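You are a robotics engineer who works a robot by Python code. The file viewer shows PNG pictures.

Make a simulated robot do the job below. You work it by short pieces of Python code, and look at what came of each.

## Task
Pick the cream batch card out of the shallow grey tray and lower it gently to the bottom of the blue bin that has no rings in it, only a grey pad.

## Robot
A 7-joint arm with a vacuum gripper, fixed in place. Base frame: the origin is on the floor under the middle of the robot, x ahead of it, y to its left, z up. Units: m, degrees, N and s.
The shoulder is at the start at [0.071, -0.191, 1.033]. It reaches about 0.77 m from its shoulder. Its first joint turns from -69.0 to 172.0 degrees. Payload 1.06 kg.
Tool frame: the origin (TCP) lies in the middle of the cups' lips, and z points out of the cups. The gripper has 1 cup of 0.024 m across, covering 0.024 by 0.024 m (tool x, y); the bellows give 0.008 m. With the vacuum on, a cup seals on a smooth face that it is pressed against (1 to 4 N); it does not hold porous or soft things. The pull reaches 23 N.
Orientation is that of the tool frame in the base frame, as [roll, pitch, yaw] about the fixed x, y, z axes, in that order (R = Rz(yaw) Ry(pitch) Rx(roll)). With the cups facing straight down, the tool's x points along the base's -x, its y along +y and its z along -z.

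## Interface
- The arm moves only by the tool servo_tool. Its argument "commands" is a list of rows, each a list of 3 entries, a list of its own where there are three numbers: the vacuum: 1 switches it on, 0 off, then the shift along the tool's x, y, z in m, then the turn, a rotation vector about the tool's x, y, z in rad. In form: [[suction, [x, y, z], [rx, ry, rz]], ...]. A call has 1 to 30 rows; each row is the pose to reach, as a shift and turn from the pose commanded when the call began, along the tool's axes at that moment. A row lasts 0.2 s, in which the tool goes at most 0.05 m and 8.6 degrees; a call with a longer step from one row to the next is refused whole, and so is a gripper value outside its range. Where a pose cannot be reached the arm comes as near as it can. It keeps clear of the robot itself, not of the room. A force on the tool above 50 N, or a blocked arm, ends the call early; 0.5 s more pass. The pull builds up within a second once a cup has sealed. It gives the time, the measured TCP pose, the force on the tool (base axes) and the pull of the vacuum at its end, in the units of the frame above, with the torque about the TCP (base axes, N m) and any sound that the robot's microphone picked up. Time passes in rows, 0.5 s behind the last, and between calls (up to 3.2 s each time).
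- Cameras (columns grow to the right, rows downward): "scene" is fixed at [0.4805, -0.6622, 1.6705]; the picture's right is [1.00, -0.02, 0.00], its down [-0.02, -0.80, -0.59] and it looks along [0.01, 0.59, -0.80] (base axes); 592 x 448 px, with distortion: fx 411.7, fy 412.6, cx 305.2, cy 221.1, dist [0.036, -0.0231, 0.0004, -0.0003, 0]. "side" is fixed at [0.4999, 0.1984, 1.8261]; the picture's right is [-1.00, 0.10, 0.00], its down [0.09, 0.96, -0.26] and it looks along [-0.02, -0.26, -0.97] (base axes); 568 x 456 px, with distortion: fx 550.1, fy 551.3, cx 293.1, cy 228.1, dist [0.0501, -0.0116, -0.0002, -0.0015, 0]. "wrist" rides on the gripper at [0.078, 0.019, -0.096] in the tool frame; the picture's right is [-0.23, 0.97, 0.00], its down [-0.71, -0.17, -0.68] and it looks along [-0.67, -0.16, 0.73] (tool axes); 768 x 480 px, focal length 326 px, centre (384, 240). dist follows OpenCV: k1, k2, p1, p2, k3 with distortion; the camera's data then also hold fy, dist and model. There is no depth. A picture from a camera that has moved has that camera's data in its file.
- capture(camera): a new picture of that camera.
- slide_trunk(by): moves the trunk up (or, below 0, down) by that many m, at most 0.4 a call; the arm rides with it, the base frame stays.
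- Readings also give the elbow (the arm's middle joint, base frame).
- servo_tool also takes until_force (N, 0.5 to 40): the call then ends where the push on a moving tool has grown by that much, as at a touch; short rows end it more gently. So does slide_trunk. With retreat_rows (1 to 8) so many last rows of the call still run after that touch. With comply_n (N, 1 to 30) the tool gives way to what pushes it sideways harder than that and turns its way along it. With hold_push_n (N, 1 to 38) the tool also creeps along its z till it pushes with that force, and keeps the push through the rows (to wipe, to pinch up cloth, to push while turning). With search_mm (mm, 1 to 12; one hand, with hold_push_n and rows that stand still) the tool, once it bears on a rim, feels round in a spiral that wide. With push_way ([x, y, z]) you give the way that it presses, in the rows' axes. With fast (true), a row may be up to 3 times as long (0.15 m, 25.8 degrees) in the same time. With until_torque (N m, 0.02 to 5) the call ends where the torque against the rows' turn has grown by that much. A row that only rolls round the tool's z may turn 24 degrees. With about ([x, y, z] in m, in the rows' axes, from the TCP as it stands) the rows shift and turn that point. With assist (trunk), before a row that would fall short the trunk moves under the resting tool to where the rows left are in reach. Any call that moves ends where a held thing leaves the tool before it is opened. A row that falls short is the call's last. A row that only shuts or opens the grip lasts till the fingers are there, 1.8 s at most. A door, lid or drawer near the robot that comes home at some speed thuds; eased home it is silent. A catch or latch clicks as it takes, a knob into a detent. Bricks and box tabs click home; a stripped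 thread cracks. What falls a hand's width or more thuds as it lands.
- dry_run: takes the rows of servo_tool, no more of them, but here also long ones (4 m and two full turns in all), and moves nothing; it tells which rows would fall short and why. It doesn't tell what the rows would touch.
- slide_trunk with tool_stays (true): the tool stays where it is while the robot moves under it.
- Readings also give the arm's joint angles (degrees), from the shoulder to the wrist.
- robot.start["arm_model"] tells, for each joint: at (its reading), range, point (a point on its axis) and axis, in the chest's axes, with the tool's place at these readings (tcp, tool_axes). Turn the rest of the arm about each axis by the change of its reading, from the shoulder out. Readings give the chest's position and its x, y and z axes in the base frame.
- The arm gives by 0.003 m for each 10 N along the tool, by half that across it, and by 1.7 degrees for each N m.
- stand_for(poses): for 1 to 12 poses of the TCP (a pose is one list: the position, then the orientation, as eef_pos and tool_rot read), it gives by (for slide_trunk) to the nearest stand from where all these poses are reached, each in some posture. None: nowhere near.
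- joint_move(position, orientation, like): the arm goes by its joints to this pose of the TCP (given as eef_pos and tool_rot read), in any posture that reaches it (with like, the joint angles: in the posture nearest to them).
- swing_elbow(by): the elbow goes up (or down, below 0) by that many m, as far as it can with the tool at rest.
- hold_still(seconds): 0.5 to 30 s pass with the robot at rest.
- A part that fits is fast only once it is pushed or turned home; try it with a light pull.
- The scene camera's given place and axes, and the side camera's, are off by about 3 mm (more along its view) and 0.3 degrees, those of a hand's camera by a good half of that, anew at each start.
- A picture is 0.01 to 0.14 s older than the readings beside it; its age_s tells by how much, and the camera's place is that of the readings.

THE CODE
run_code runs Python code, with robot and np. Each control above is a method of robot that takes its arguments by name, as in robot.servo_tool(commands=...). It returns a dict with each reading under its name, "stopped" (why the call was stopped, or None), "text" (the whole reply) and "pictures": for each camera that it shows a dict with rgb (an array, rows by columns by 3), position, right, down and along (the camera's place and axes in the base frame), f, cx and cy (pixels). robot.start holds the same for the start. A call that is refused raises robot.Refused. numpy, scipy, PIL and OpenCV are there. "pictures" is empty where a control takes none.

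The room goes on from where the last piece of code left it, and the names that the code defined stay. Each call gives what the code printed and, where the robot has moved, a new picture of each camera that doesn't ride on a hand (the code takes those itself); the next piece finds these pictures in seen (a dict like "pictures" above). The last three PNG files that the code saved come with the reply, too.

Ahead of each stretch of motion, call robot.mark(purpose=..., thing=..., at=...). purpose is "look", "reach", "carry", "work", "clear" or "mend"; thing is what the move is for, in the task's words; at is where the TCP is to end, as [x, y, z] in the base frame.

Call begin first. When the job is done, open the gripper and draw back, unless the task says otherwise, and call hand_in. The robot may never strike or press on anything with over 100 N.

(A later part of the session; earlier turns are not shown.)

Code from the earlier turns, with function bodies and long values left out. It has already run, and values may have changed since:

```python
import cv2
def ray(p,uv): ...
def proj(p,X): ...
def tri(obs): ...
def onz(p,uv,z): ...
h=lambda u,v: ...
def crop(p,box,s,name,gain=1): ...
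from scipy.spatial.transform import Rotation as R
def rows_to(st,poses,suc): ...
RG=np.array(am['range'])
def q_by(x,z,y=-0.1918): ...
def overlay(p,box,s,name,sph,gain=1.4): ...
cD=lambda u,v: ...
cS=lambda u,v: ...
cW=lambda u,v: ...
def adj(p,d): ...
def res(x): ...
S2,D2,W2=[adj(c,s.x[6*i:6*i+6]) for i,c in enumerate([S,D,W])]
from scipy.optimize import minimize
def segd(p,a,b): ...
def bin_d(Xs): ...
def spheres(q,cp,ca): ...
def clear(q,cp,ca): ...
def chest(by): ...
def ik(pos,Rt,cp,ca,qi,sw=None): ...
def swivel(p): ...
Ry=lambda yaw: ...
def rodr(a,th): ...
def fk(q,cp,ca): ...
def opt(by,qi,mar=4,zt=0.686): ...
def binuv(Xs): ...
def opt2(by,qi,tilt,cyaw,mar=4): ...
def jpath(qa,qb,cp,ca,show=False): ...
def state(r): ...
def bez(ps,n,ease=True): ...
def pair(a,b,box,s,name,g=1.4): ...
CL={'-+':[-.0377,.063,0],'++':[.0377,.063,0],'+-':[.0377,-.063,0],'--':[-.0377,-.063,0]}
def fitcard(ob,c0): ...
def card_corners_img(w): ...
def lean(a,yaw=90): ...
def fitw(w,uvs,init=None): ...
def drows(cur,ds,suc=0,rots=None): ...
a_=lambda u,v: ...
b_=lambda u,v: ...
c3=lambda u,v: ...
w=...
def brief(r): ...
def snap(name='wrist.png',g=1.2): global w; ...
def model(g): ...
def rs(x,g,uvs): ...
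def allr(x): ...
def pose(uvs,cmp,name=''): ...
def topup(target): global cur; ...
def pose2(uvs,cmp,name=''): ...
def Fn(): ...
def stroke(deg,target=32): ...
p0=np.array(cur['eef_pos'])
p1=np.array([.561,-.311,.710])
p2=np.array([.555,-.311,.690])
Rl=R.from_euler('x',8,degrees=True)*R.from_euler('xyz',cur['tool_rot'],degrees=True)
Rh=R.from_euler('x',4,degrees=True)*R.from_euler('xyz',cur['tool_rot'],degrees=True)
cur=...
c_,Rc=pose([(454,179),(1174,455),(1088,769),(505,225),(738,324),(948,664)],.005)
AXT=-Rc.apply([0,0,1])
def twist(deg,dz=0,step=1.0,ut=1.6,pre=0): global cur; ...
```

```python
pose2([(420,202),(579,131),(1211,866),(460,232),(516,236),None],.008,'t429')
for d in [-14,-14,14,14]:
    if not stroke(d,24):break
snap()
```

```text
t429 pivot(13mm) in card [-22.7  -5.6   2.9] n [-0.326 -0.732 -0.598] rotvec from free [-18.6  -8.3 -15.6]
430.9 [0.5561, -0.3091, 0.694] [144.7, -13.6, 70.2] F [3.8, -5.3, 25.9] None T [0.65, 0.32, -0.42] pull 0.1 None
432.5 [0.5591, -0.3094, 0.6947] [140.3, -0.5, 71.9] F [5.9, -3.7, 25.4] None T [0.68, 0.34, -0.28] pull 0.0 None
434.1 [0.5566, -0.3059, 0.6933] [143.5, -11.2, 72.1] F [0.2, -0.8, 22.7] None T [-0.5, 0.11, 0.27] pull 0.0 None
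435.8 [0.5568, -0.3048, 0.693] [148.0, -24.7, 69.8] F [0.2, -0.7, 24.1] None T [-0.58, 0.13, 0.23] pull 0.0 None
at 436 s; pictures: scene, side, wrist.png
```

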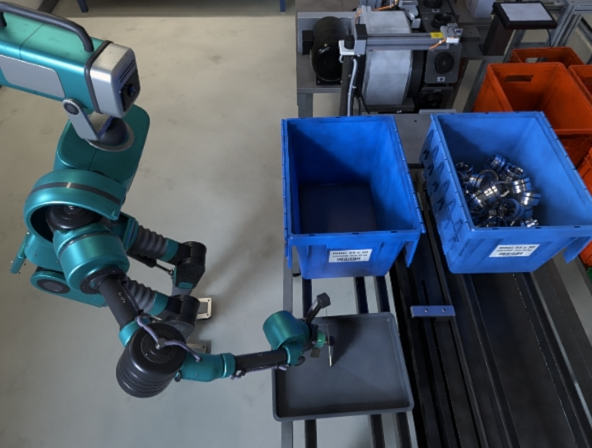

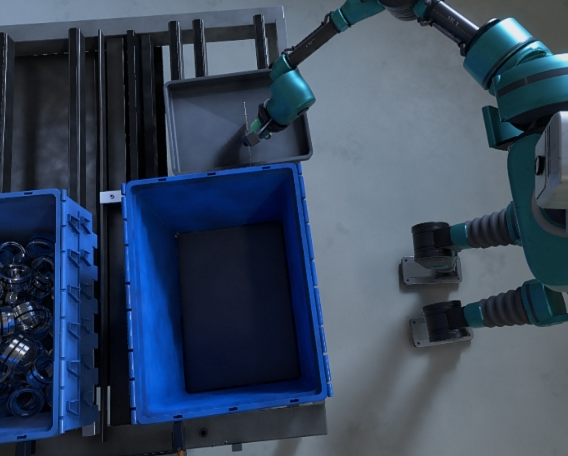

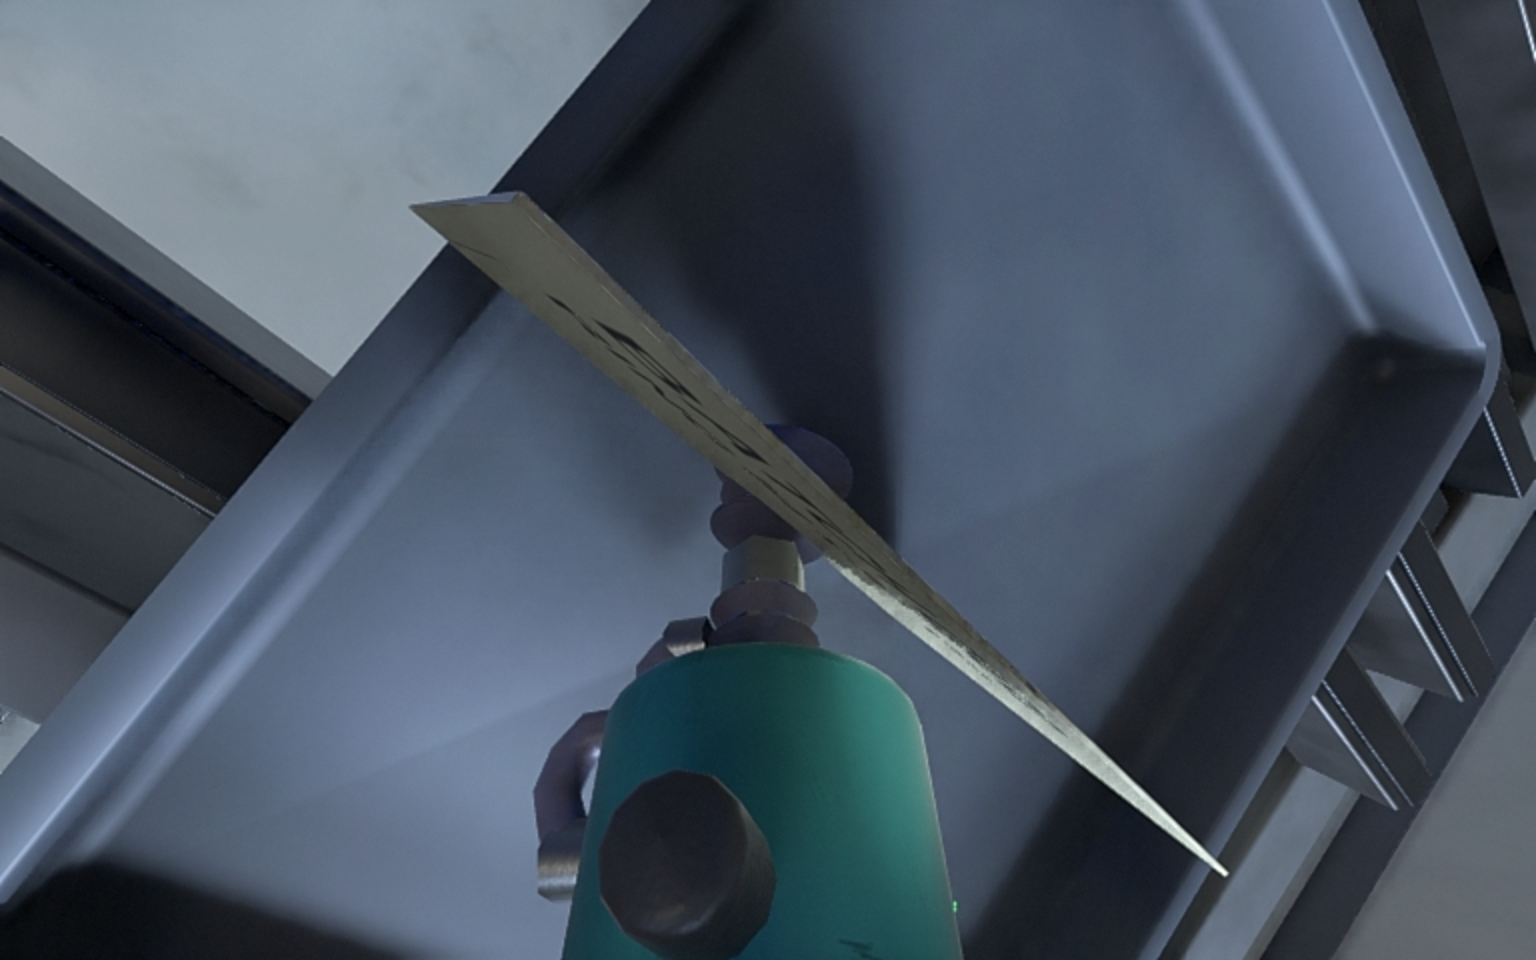

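```python
pose2([(409,208),(515,200),(1226,877),None,None,None],.008,'t436')
for d in [-14,-14,14,14]*2:
    ok=stroke(d,27)
    if not ok or abs(cur['torque'][0])<.25:break
snap()
```

```text
t436 pivot(13mm) in card [-24.7  -5.9   2.9] n [-0.36  -0.735 -0.575] rotvec from free [-19.9  -6.6 -16.5]
437.5 [0.5574, -0.3075, 0.6924] [144.4, -13.9, 70.5] F [2.4, -3.8, 27.4] None T [0.69, 0.39, -0.39] pull 0.0 None
439.3 [0.5568, -0.3085, 0.6903] [139.7, 0.7, 72.7] F [-2.7, 0.4, 25.6] None T [0.03, 0.13, 0.04] pull 0.0 None
at 439 s; pictures: scene, side, wrist.png
```

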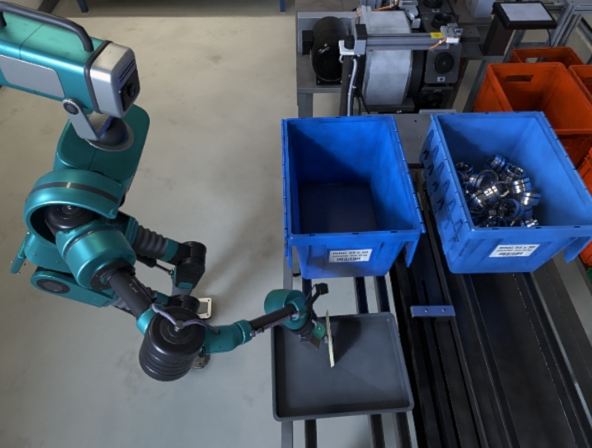

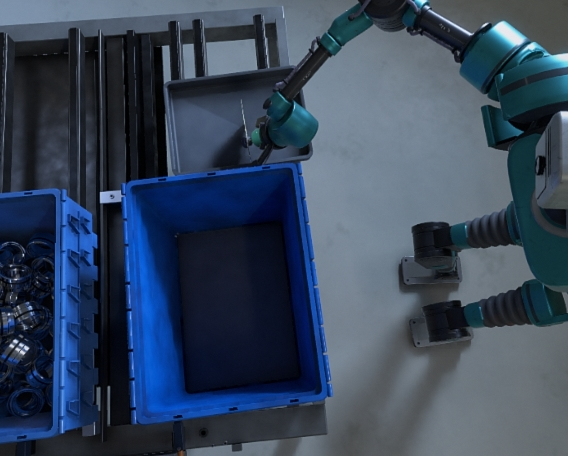

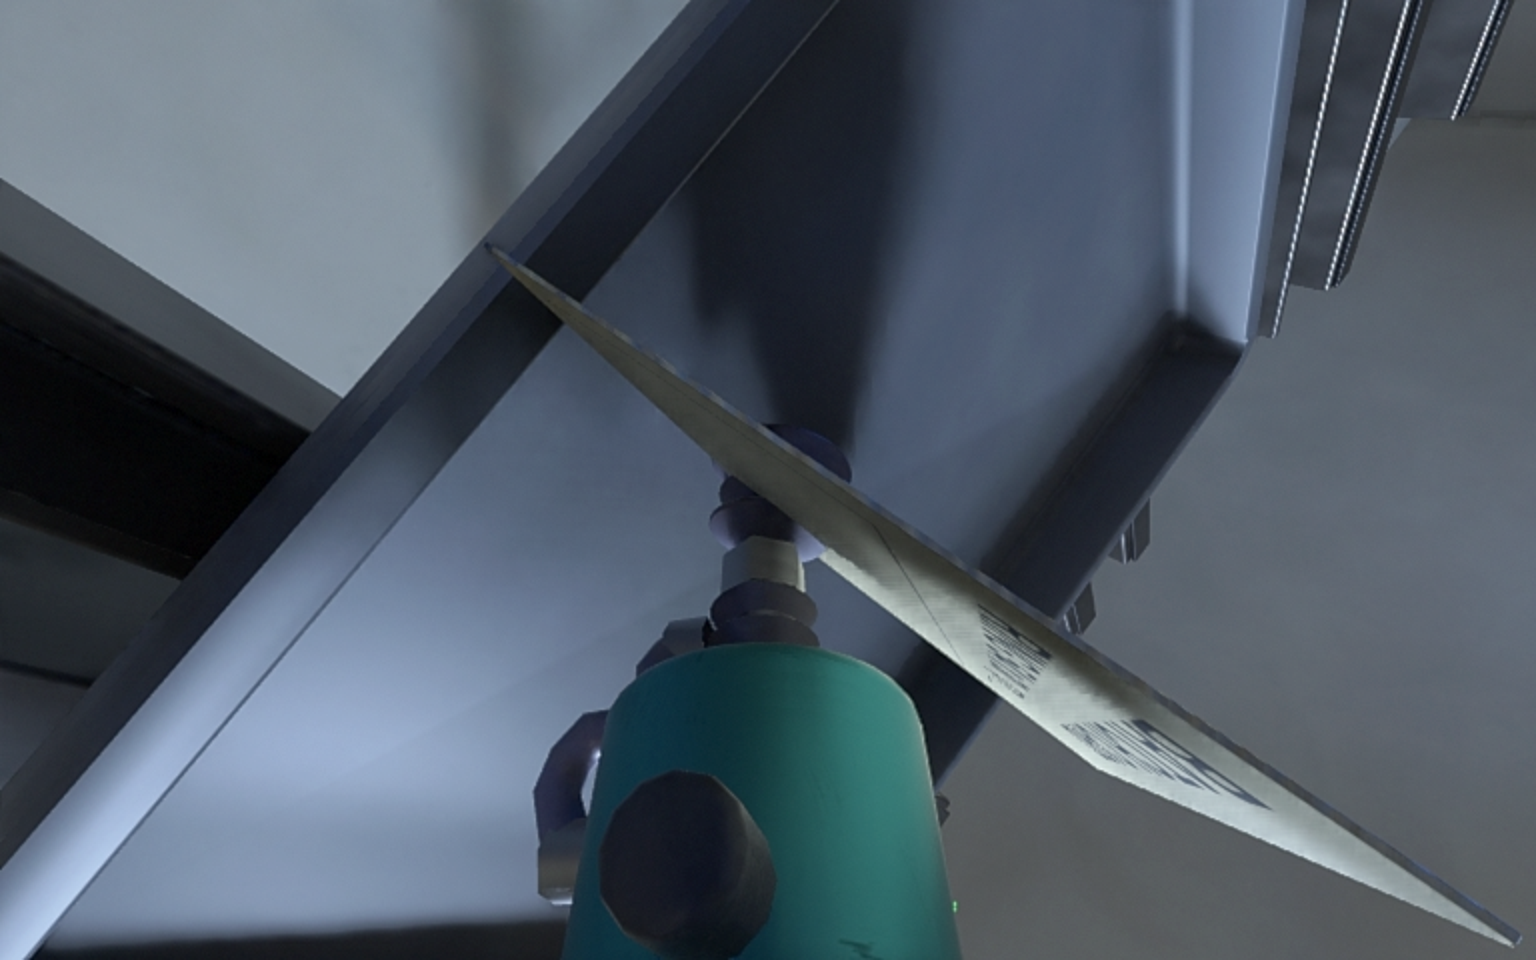

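```python
pose2([(483,246),(1513,947),(1097,769),None,(875,529),(953,659)],.008,'t439')
pose([(483,246),(1513,947),(1097,769),None,(875,529),(953,659)],.008,'t439')
twist(8,dz=-.001,step=1.5,ut=1.5)
snap()
```

```text
t439 pivot(13mm) in card [-26.8  -3.    3.4] n [-0.361 -0.718 -0.595] rotvec from free [-10.3  11.2   1.7]
t439 swivel pivot in card mm [-22.   -0.1   7.6] n [-0.361 -0.718 -0.595] n world [-0.998 -0.068 -0.006] res 3.2
440.7 [0.5566, -0.3068, 0.6898] [141.6, -5.9, 72.6] F [2.0, -0.7, 28.4] None T [-0.37, 0.18, 0.24] pull 0.0 None
at 441 s; pictures: scene, side, wrist.png
```

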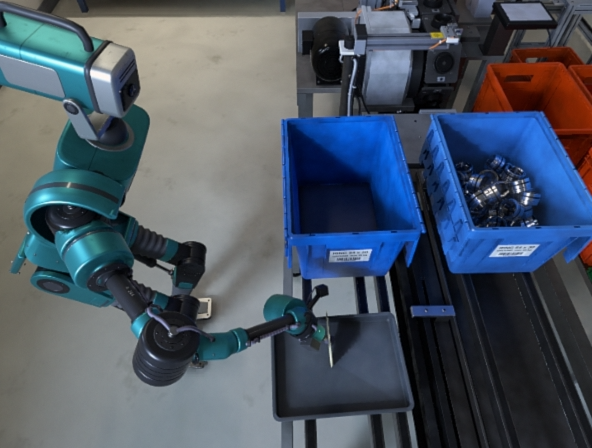

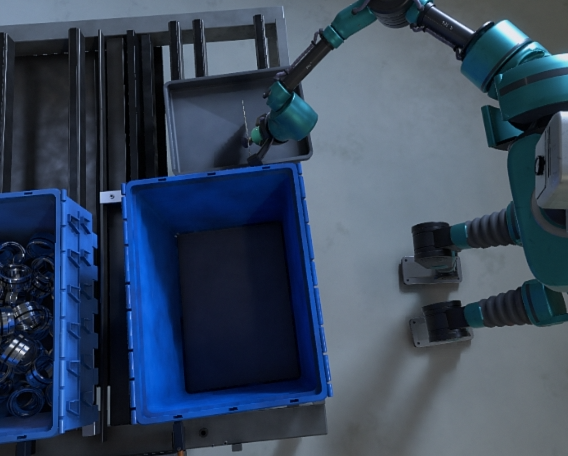

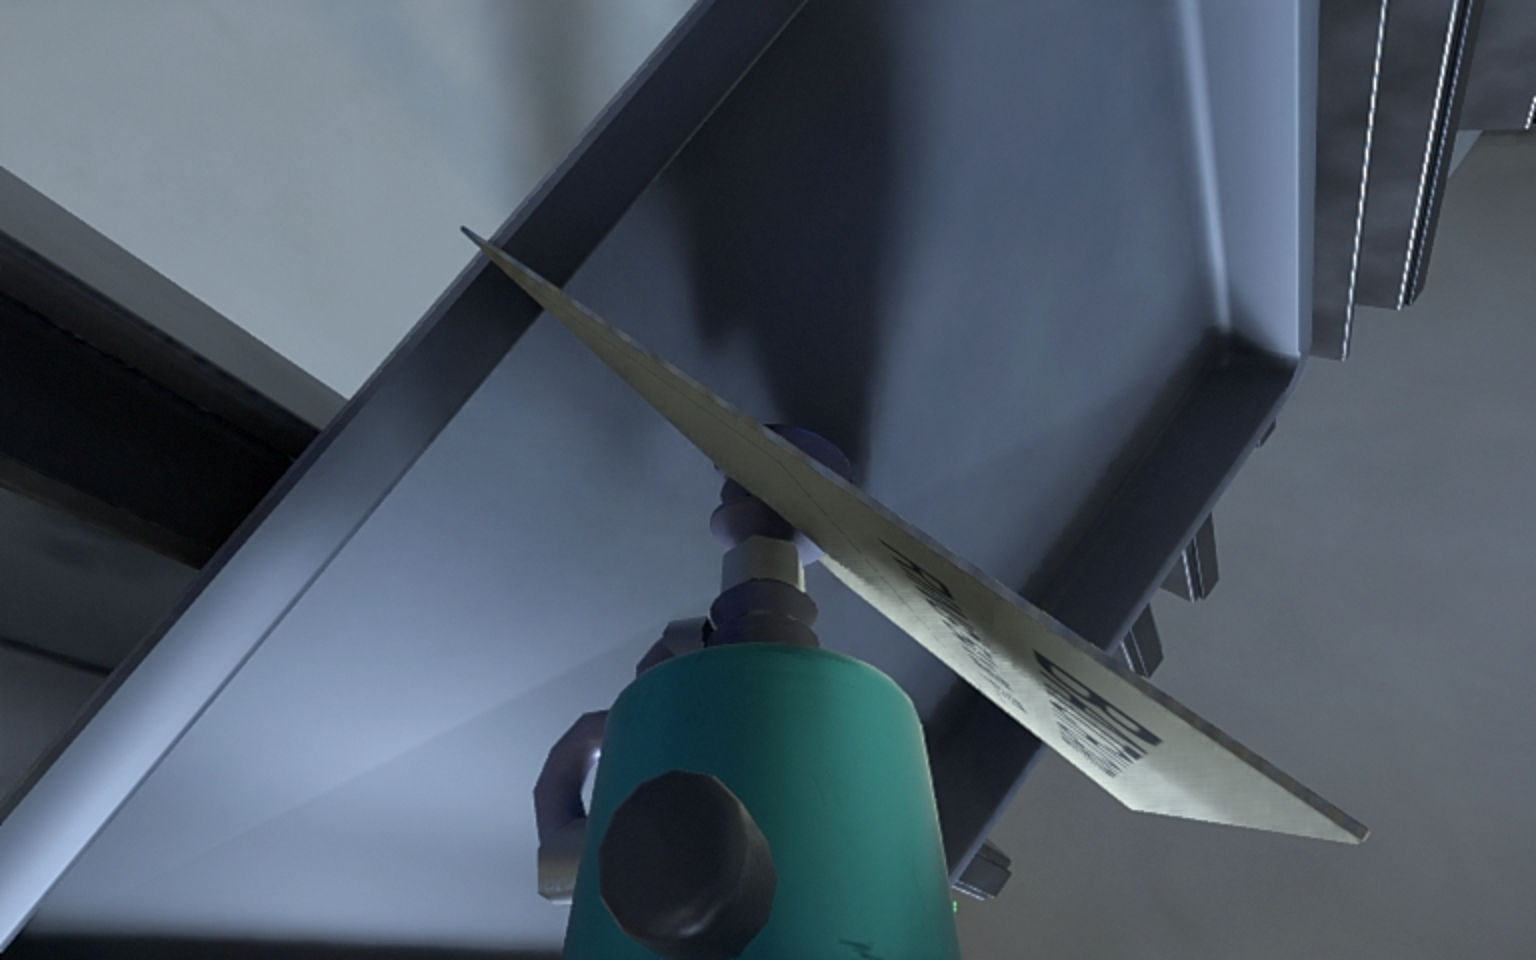

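```python
for d in [10,10,-14,-14,14,14,-14]:
    z0=cur['eef_pos'][2]
    ok=stroke(d,27)
    if not ok or cur['eef_pos'][2]<z0-.003:break
snap()
```

```text
442.0 [0.5558, -0.307, 0.6822] [144.9, -15.8, 70.6] F [2.1, -0.3, 9.0] None T [0.01, 0.07, 0.02] pull 0.1 None
at 442 s; pictures: scene, side, wrist.png
```

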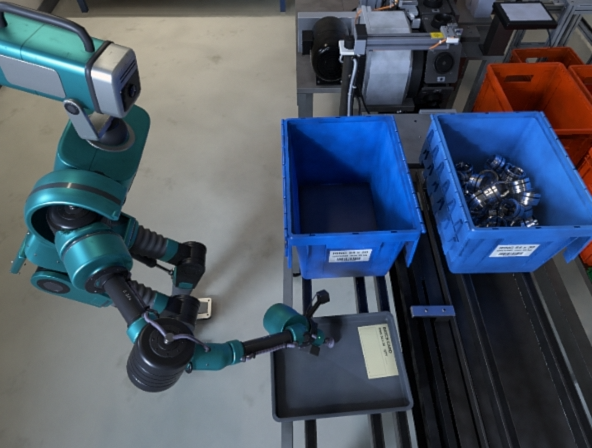

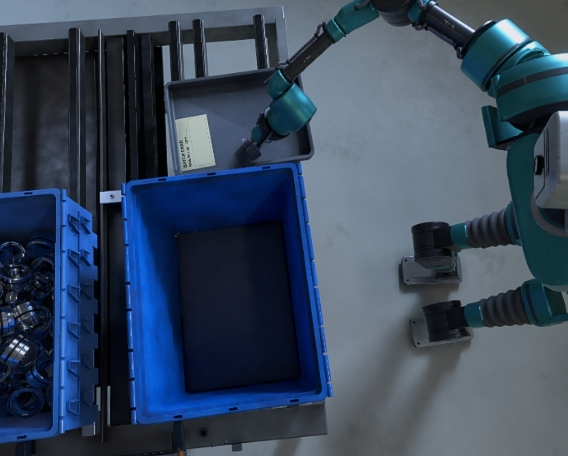

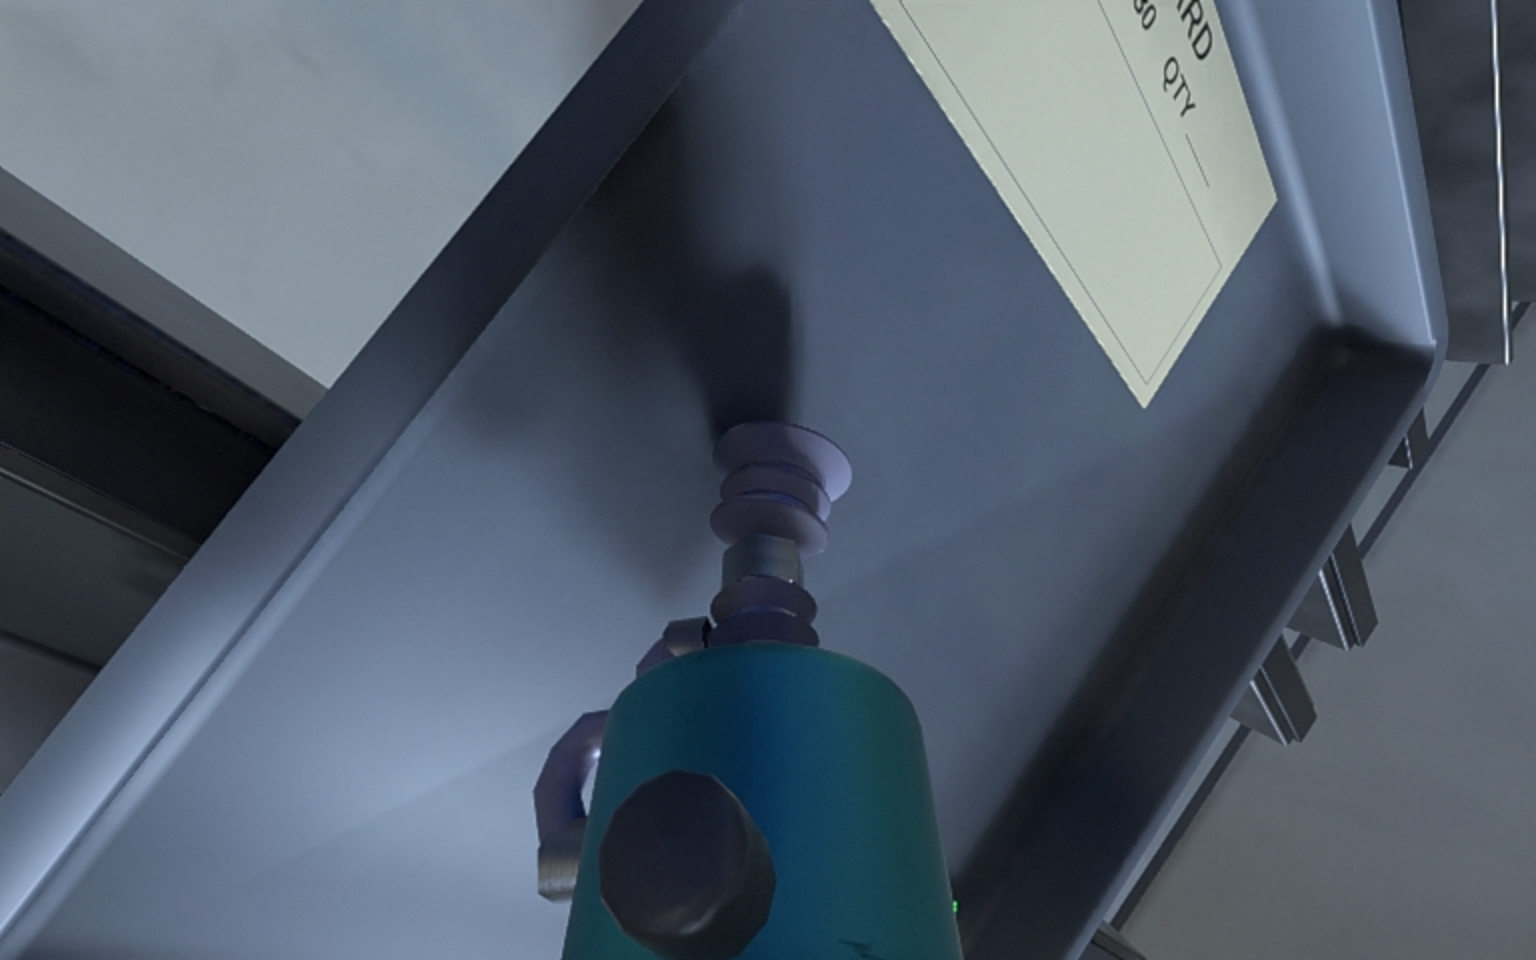

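```python
N={c:robot.capture(camera=c)['pictures'][c] for c in ['scene','side']}
crop(N['scene'],(345,310,415,390),10,'a.png',1.2);crop(N['side'],(160,100,230,180),10,'b.png',1.2)
def quad(p,box):
    g=p['rgb'][box[1]:box[3],box[0]:box[2]].astype(np.float32);g=cv2.resize(g,None,fx=8,fy=8,interpolation=cv2.INTER_CUBIC)
    m=((g[...,0]>115)&(g[...,1]>125)).astype(np.uint8);c=max(cv2.findContours(m,cv2.RETR_EXTERNAL,cv2.CHAIN_APPROX_NONE)[0],key=cv2.contourArea)
    uv=(c[::4,0]+.5)/8-.5+box[:2];Xs=np.array([onz(p,u,.683)[:2] for u in uv],np.float32)
    return cv2.minAreaRect(Xs*1000)
print(quad(dict(S2,rgb=N['scene']['rgb']),(350,320,402,384)));print(quad(dict(D2,rgb=N['side']['rgb']),(173,110,220,173)))
print(onz(w,h(1145,408),.683),onz(w,h(1277,198),.683));print(cur['text'])
```

```text
((665.1549072265625, -326.33111572265625), (75.61770629882812, 126.51900482177734), 5.292367935180664)
((666.9432373046875, -325.9439697265625), (76.23286437988281, 126.37196350097656), 6.106245994567871)
[ 0.63515569 -0.38910346  0.683     ] [ 0.70509355 -0.38158524  0.683     ]
clock: 442.0
eef_pos: [0.5558, -0.307, 0.6822]
tool_rot: [144.9, -15.8, 70.6]
force: [2.1, -0.3, 9.0]
torque: [0.01, 0.07, 0.02]
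pull: 0.1
joint angles: [110.9, 57.3, -110.8, 82.2, -124.2, 28.7, -14.8]
elbow: [0.2486, -0.4326, 0.9916]
joints allow a turn about the tool's z of: [210.0, -190.0]
trunk travel left (down, up): [-0.33, 0.163]
chest position: [0.053, -0.0003, 1.0449]
chest axes: [[0.8563, -0.0001, -0.5165], [0.0, 1.0, -0.0002], [0.5165, 0.0002, 0.8563]]
stops so far: 1, the hardest at 62 N
at 442 s; pictures: a.png, b.png
```

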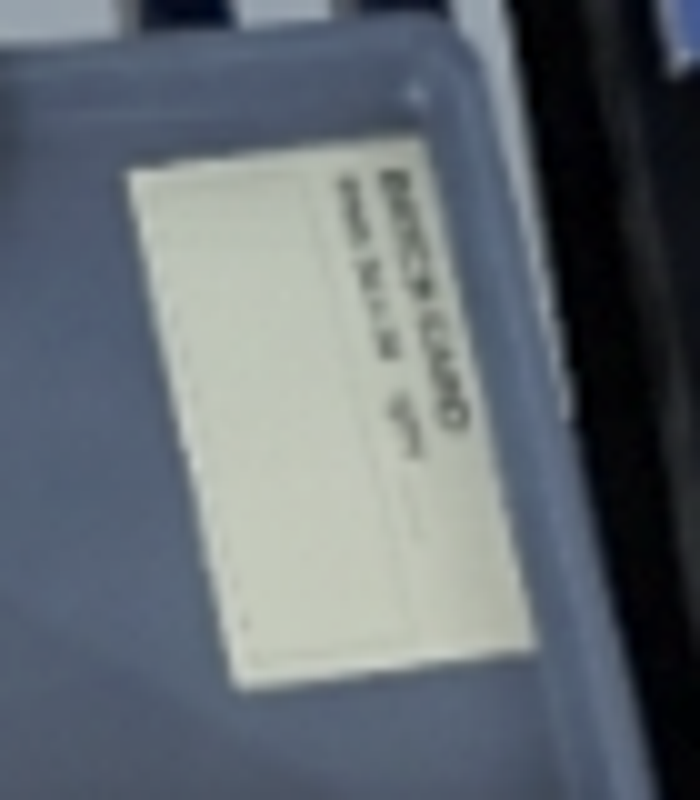

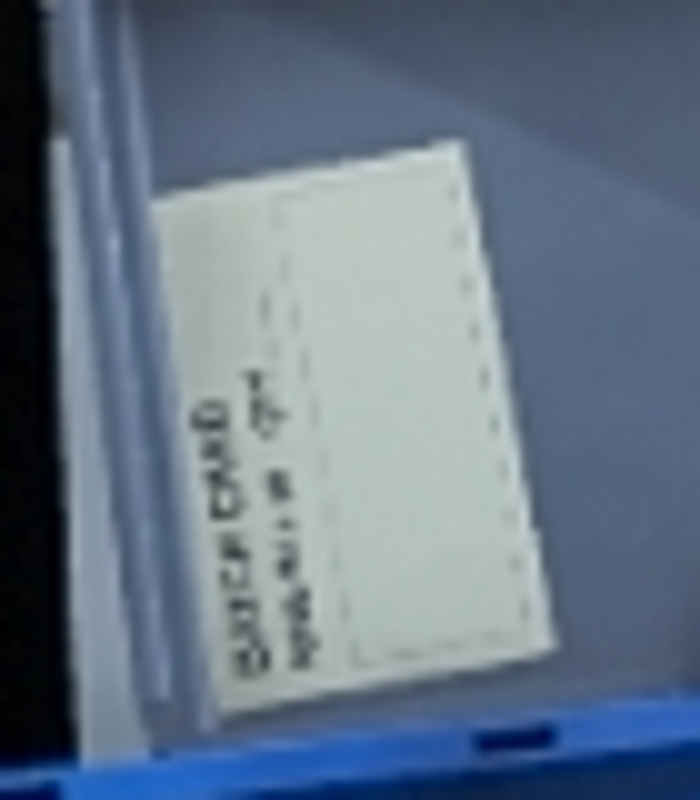

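```python
def opt3(by,qi,tilt,cyaw,j3,off=(0,0),ZP=0.688):
    cp,ca=chest(by)
    def full(x):return np.r_[x[:6]*57.3,0]
    def corners(tcp,Rt):
        z=-Rt[:,2];ex=np.array([np.cos(cyaw),np.sin(cyaw),0]);ex=ex-z*(ex@z);ex/=np.linalg.norm(ex);ey=np.cross(z,ex)
        return np.array([tcp+(a*.0375-off[0])*ex+(b*.0625-off[1])*ey for a in(-1,1) for b in(-1,1)])
    def eq(x):
        p,a,tcp,Rt,_=fk(full(x),cp,ca);return np.r_[(corners(tcp,Rt)[:,2].min()-ZP+.001)*5]
    def ine(x):
        G,p,tcp,Rt=spheres(full(x),cp,ca)
        c=np.vstack([G['fore'][0],G['wrist'][0],G['tool'][0][:2]]);r=np.r_[G['fore'][1],G['wrist'][1],G['tool'][1][:2]]
        u,v=binuv(corners(tcp,Rt))
        return np.r_[(bin_d(c)-r-x[6]/10)*10,(.098-np.abs(u))*10,(.148-np.abs(v))*10,(-Rt[2,2]-np.cos(np.radians(tilt)))*20]
    b=[((a+8)/57.3,(b-8)/57.3) for a,b in RG[:6]];b[2]=(-j3/57.3,j3/57.3)
    s=minimize(lambda x:-x[6],np.r_[qi[:6]/57.3,-.2],constraints=[dict(type='eq',fun=eq),dict(type='ineq',fun=ine)],bounds=b+[(-1,1)],method='SLSQP',options=dict(maxiter=80))
    f=fk(full(s.x),cp,ca)
    return full(s.x),s.x[6]/10,np.abs(eq(s.x)).max()<2e-3 and ine(s.x).min()>-5e-3,corners(f[2],f[3])[:,2].mean()-ZP
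for j3 in [120,136]:
  for off in [(-.019,0),(-.019,-.025),(-.019,-.04)]:
    for tilt in [3,8,12,16]:
      best=None
      for by in [0.03,0,-.05]:
        for cy in [0,30]:
          q,c,ok,hc=opt3(by,np.array([122,5,-119,52,-72,58,0.]),tilt,np.radians(cy),j3,off)
          if ok and (best is None or c>best[1]):best=(q,c,by,cy,hc)
      q,c,by,cy,hc=best;f=fk(q,*chest(by));print(j3,off,tilt,by,cy,np.round(q),'clr',round(c,4),'hc',round(hc,3),np.round(f[2],3),np.round(f[3][:,2],2))
```

```text
120 (-0.019, 0) 3 0.03 0 [ 110.    8. -120.   52.  -78.   58.    0.] clr -0.005 hc 0.002 [ 0.527 -0.017  0.689] [ 0.05  0.02 -1.  ]
120 (-0.019, 0) 8 0.03 30 [ 110.    5. -120.   44.  -81.   66.    0.] clr 0.0023 hc 0.008 [ 0.549 -0.041  0.697] [ 0.05 -0.13 -0.99]
120 (-0.019, 0) 12 0.03 30 [ 112.    6. -120.   48.  -87.   62.    0.] clr 0.0084 hc 0.014 [ 0.559 -0.044  0.701] [ 0.15 -0.14 -0.98]
120 (-0.019, 0) 16 0.03 30 [ 112.    4. -120.   46.  -90.   61.    0.] clr 0.0118 hc 0.019 [ 0.576 -0.044  0.705] [ 0.22 -0.16 -0.96]
120 (-0.019, -0.025) 3 0.03 0 [ 111.    8. -120.   52.  -79.   62.    0.] clr -0.002 hc 0.003 [ 0.525 -0.029  0.692] [ 0.02 -0.05 -1.  ]
120 (-0.019, -0.025) 8 0.03 0 [ 112.    7. -120.   49.  -83.   65.    0.] clr 0.006 hc 0.009 [ 0.539 -0.044  0.699] [ 0.06 -0.13 -0.99]
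120 (-0.019, -0.025) 12 0.03 0 [ 112.    6. -120.   47.  -86.   67.    0.] clr 0.0114 hc 0.014 [ 0.55  -0.051  0.705] [ 0.09 -0.19 -0.98]
120 (-0.019, -0.025) 16 0.03 30 [ 113.    5. -120.   45.  -88.   69.    0.] clr 0.0173 hc 0.017 [ 0.56  -0.062  0.713] [ 0.11 -0.25 -0.96]
120 (-0.019, -0.04) 3 0.03 0 [ 111.    8. -120.   52.  -79.   62.    0.] clr -0.0014 hc 0.003 [ 0.525 -0.029  0.692] [ 0.02 -0.05 -1.  ]
120 (-0.019, -0.04) 8 0.03 0 [ 112.    7. -120.   50.  -80.   68.    0.] clr 0.0065 hc 0.008 [ 0.525 -0.044  0.702] [-0.02 -0.14 -0.99]
120 (-0.019, -0.04) 12 0.03 30 [ 113.    6. -120.   47.  -86.   62.    0.] clr 0.014 hc 0.014 [ 0.567 -0.045  0.708] [ 0.16 -0.13 -0.98]
120 (-0.019, -0.04) 16 0.03 30 [ 113.    4. -120.   45.  -89.   65.    0.] clr 0.0203 hc 0.018 [ 0.576 -0.053  0.716] [ 0.19 -0.2  -0.96]
136 (-0.019, 0) 3 0.03 0 [ 115.    3. -136.   48.  -61.   55.    0.] clr 0.0109 hc 0.003 [ 0.537 -0.03   0.69 ] [ 0.02 -0.05 -1.  ]
136 (-0.019, 0) 8 0.03 30 [ 116.    2. -136.   46.  -65.   58.    0.] clr 0.0172 hc 0.008 [ 0.549 -0.044  0.697] [ 0.06 -0.13 -0.99]
136 (-0.019, 0) 12 0 30 [ 123.    2. -136.   50.  -69.   57.    0.] clr 0.0211 hc 0.014 [ 0.571 -0.041  0.701] [ 0.15 -0.15 -0.98]
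136 (-0.019, 0) 16 0 30 [ 124.    2. -136.   48.  -72.   55.    0.] clr 0.0243 hc 0.019 [ 0.589 -0.043  0.705] [ 0.23 -0.16 -0.96]
136 (-0.019, -0.025) 3 0.03 0 [ 116.    3. -136.   49.  -60.   57.    0.] clr 0.0116 hc 0.003 [ 0.531 -0.03   0.692] [-0.01 -0.05 -1.  ]
136 (-0.019, -0.025) 8 0 30 [ 123.    3. -136.   51.  -65.   57.    0.] clr 0.0193 hc 0.009 [ 0.56  -0.03   0.699] [ 0.1  -0.09 -0.99]
136 (-0.019, -0.025) 12 0.03 30 [ 116.    1. -136.   43.  -68.   61.    0.] clr 0.0251 hc 0.013 [ 0.561 -0.055  0.707] [ 0.08 -0.19 -0.98]
136 (-0.019, -0.025) 16 0.03 30 [ 117.    0. -136.   42.  -70.   66.    0.] clr 0.03 hc 0.019 [ 0.56  -0.066  0.715] [ 0.05 -0.27 -0.96]
136 (-0.019, -0.04) 3 0.03 0 [ 116.    3. -136.   48.  -61.   56.    0.] clr 0.0124 hc 0.003 [ 0.537 -0.03   0.692] [ 0.02 -0.05 -1.  ]
136 (-0.019, -0.04) 8 0 0 [ 124.    3. -136.   51.  -64.   60.    0.] clr 0.0204 hc 0.009 [ 0.551 -0.036  0.701] [ 0.05 -0.13 -0.99]
136 (-0.019, -0.04) 12 0 30 [ 124.    2. -136.   49.  -68.   59.    0.] clr 0.0269 hc 0.013 [ 0.574 -0.041  0.709] [ 0.14 -0.16 -0.98]
136 (-0.019, -0.04) 16 0.03 30 [ 117.    0. -136.   41.  -70.   66.    0.] clr 0.0329 hc 0.018 [ 0.567 -0.067  0.718] [ 0.08 -0.26 -0.96]
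at 442 s; pictures: none, as the robot has not moved
```

```python
GP=np.array([.650,-.350,.683])
robot.mark(purpose='reach',thing='cream batch card',at=GP.tolist())
p0=np.array(cur['eef_pos']);R0=R.from_euler('xyz',cur['tool_rot'],degrees=True);rv=(Ry(75)*R0.inv()).as_rotvec()
path=bez([p0,p0+[0,0,.06],[.585,-.345,.745]],7);tt=[0.04,.2,.38,.56,.74,.9,1]
rows=drows(cur,[p-p0 for p in path],0,[rv*t for t in tt]);d=robot.dry_run(commands=rows)['text'];print(d)
if d.startswith('every'):
    cur=robot.servo_tool(commands=rows);brief(cur)
    cur=robot.slide_trunk(by=-.16,tool_stays=True);print(cur['text']);state(cur)
    print(robot.dry_run(commands=rows_to(cur,[(GP+[0,0,.03],Ry(75)),(GP-[0,0,.012],Ry(75))],0))['text'])
    print(ik(GP-[0,0,.008],Ry(75).as_matrix(),cur['chest position'],cur['chest axes'],np.array(cur['joint angles'])))
    snap()
```

```text
every row is in reach
443.7 [0.5865, -0.3454, 0.7406] [-179.5, -0.2, 75.2] F [0.2, -0.5, -0.1] None T [0.02, -0.03, -0.01] pull 0.0 None
clock: 446.8
eef_pos: [0.5867, -0.3454, 0.7408]
tool_rot: [-179.6, -0.1, 75.1]
force: [0.1, -0.1, -0.2]
torque: [-0.03, 0.02, 0.02]
pull: 0.1
joint angles: [146.0, 49.8, -111.1, 57.6, -76.5, 88.3, -69.4]
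elbow: [0.3128, -0.405, 0.9246]
trunk travel left (down, up): [-0.17, 0.323]
chest position: [0.0872, 0.0007, 0.891]
chest axes: [[0.7629, 0.0, -0.6465], [0.0, 1.0, 0.0001], [0.6465, 0.0, 0.7629]]
stops so far: 1, the hardest at 62 N
fk err [-0.0014  0.0011 -0.0005] [-0.0004  0.0013  0.0019] sw 79.9 {'fore': 0.223, 'wrist': 0.1251, 'tool': 0.1455, 'cam': 0.0801, 'upper': 0.212}
every row is in reach
(array([ 132.30008293,   32.78598577, -110.02385818,   23.60875021,
        -71.90991082,   84.10515104,  -85.4136293 ]), np.float64(0.00010164013300211656))
at 447 s; pictures: scene, side, wrist.png
```

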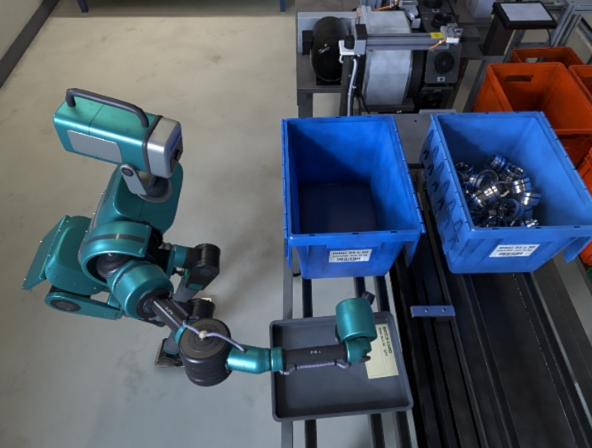

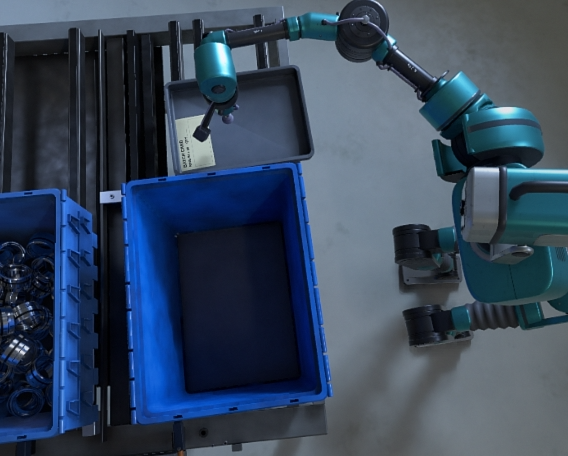

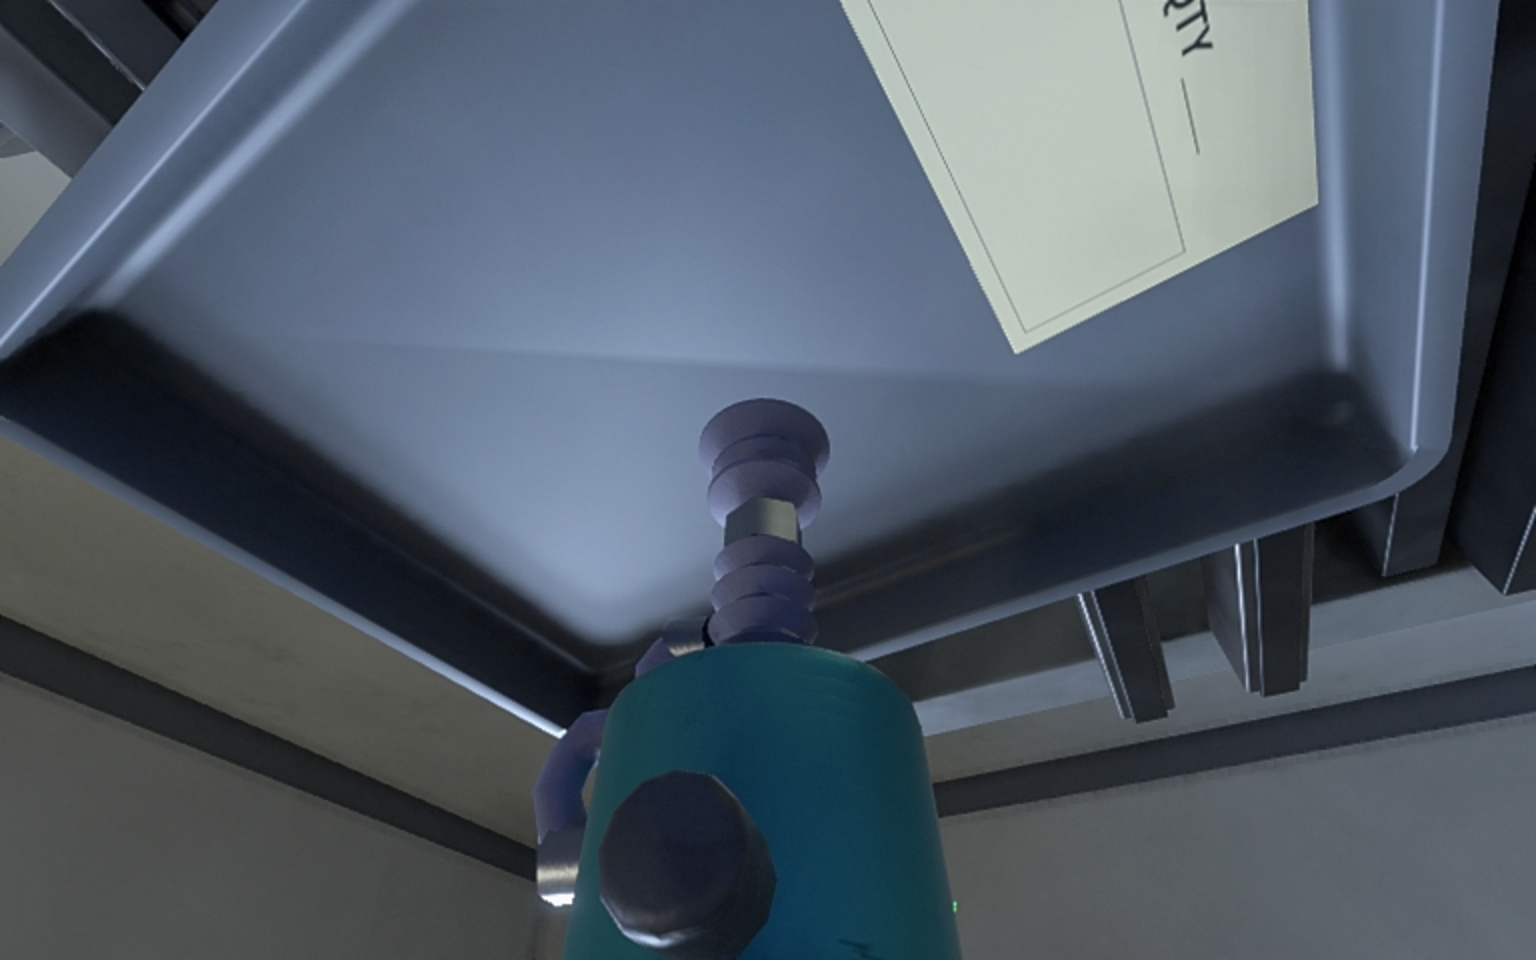

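```python
print(onz(w,h(1017,354),.683),onz(w,h(1318,204),.683))
path=bez([cur['eef_pos'],GP+[0,0,.05],GP+[0,0,.011]],5)
cur=robot.servo_tool(commands=rows_to(cur,[(p,Ry(75)) for p in path],0));brief(cur)
z0=cur['eef_pos'][2]
cur=robot.servo_tool(commands=rows_to(cur,[(np.r_[GP[:2],z],Ry(75)) for z in np.arange(z0-.002,.6735,-.0015)],0),until_force=4.5);brief(cur)
snap()
```

```text
[ 0.63620096 -0.3908835   0.683     ] [ 0.70632826 -0.38353164  0.683     ]
448.7 [0.6472, -0.3495, 0.6952] [179.9, -0.2, 75.0] F [-1.3, 0.2, 0.3] None T [0.03, -0.03, -0.03] pull 0.1 None
452.1 [0.6523, -0.3509, 0.6777] [-179.8, 0.1, 75.0] F [0.3, -0.8, 3.0] None T [0.0, -0.05, -0.03] pull 0.1 stopped in row 14: the force on the tool changed by as much as was asked; the commanded pose now lies on the row's line, as far along as the tool got
at 452 s; pictures: scene, side, wrist.png
```

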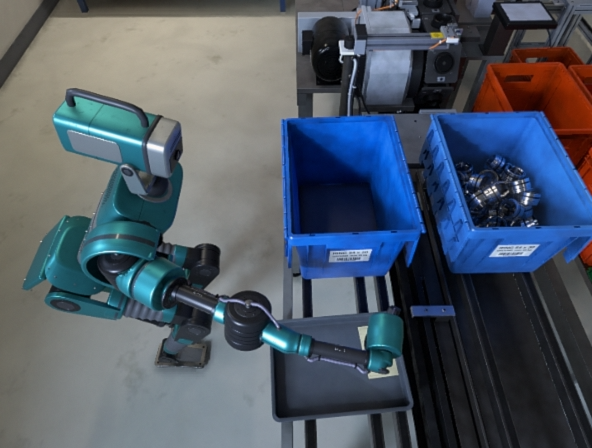

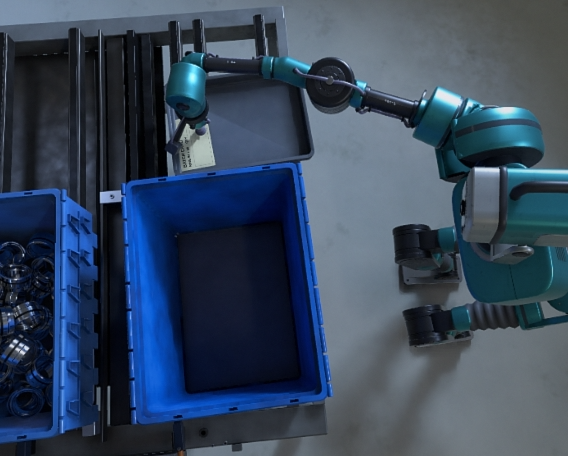

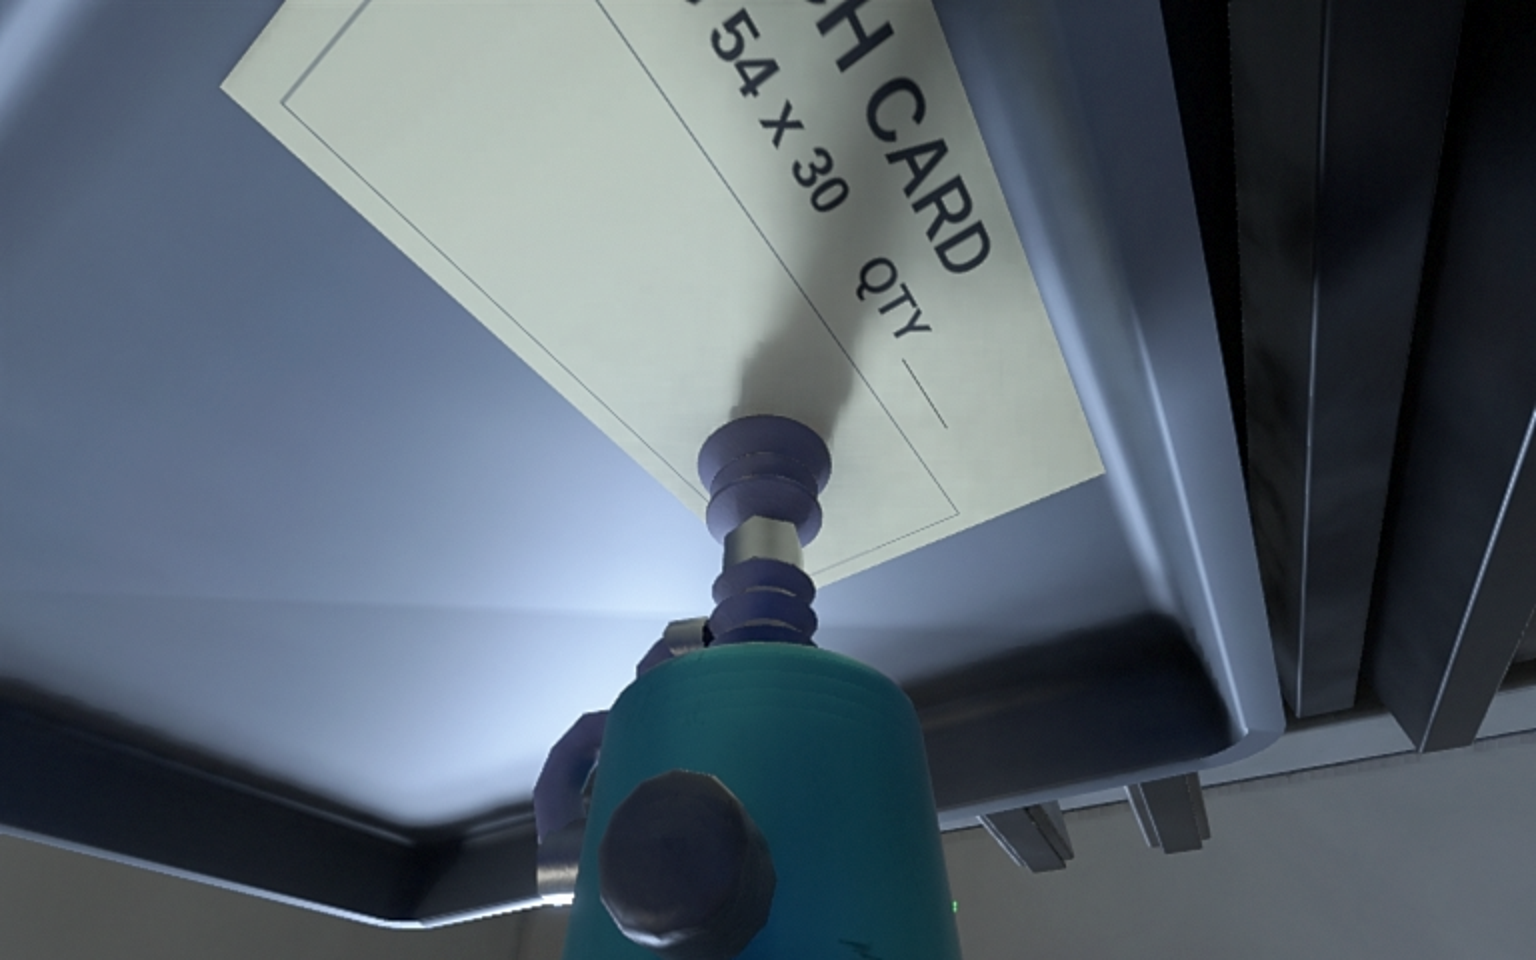

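```python
cur=robot.servo_tool(commands=[[1,[0,0,0],[0,0,0]]]*3);brief(cur);snap()
```

```text
453.2 [0.6524, -0.3507, 0.6774] [-179.9, 0.0, 75.0] F [0.0, -1.1, 3.2] [-0.05, -0.86, 3.45] T [0.04, -0.01, -0.03] pull 8.4 None
at 453 s; pictures: scene, side, wrist.png
```

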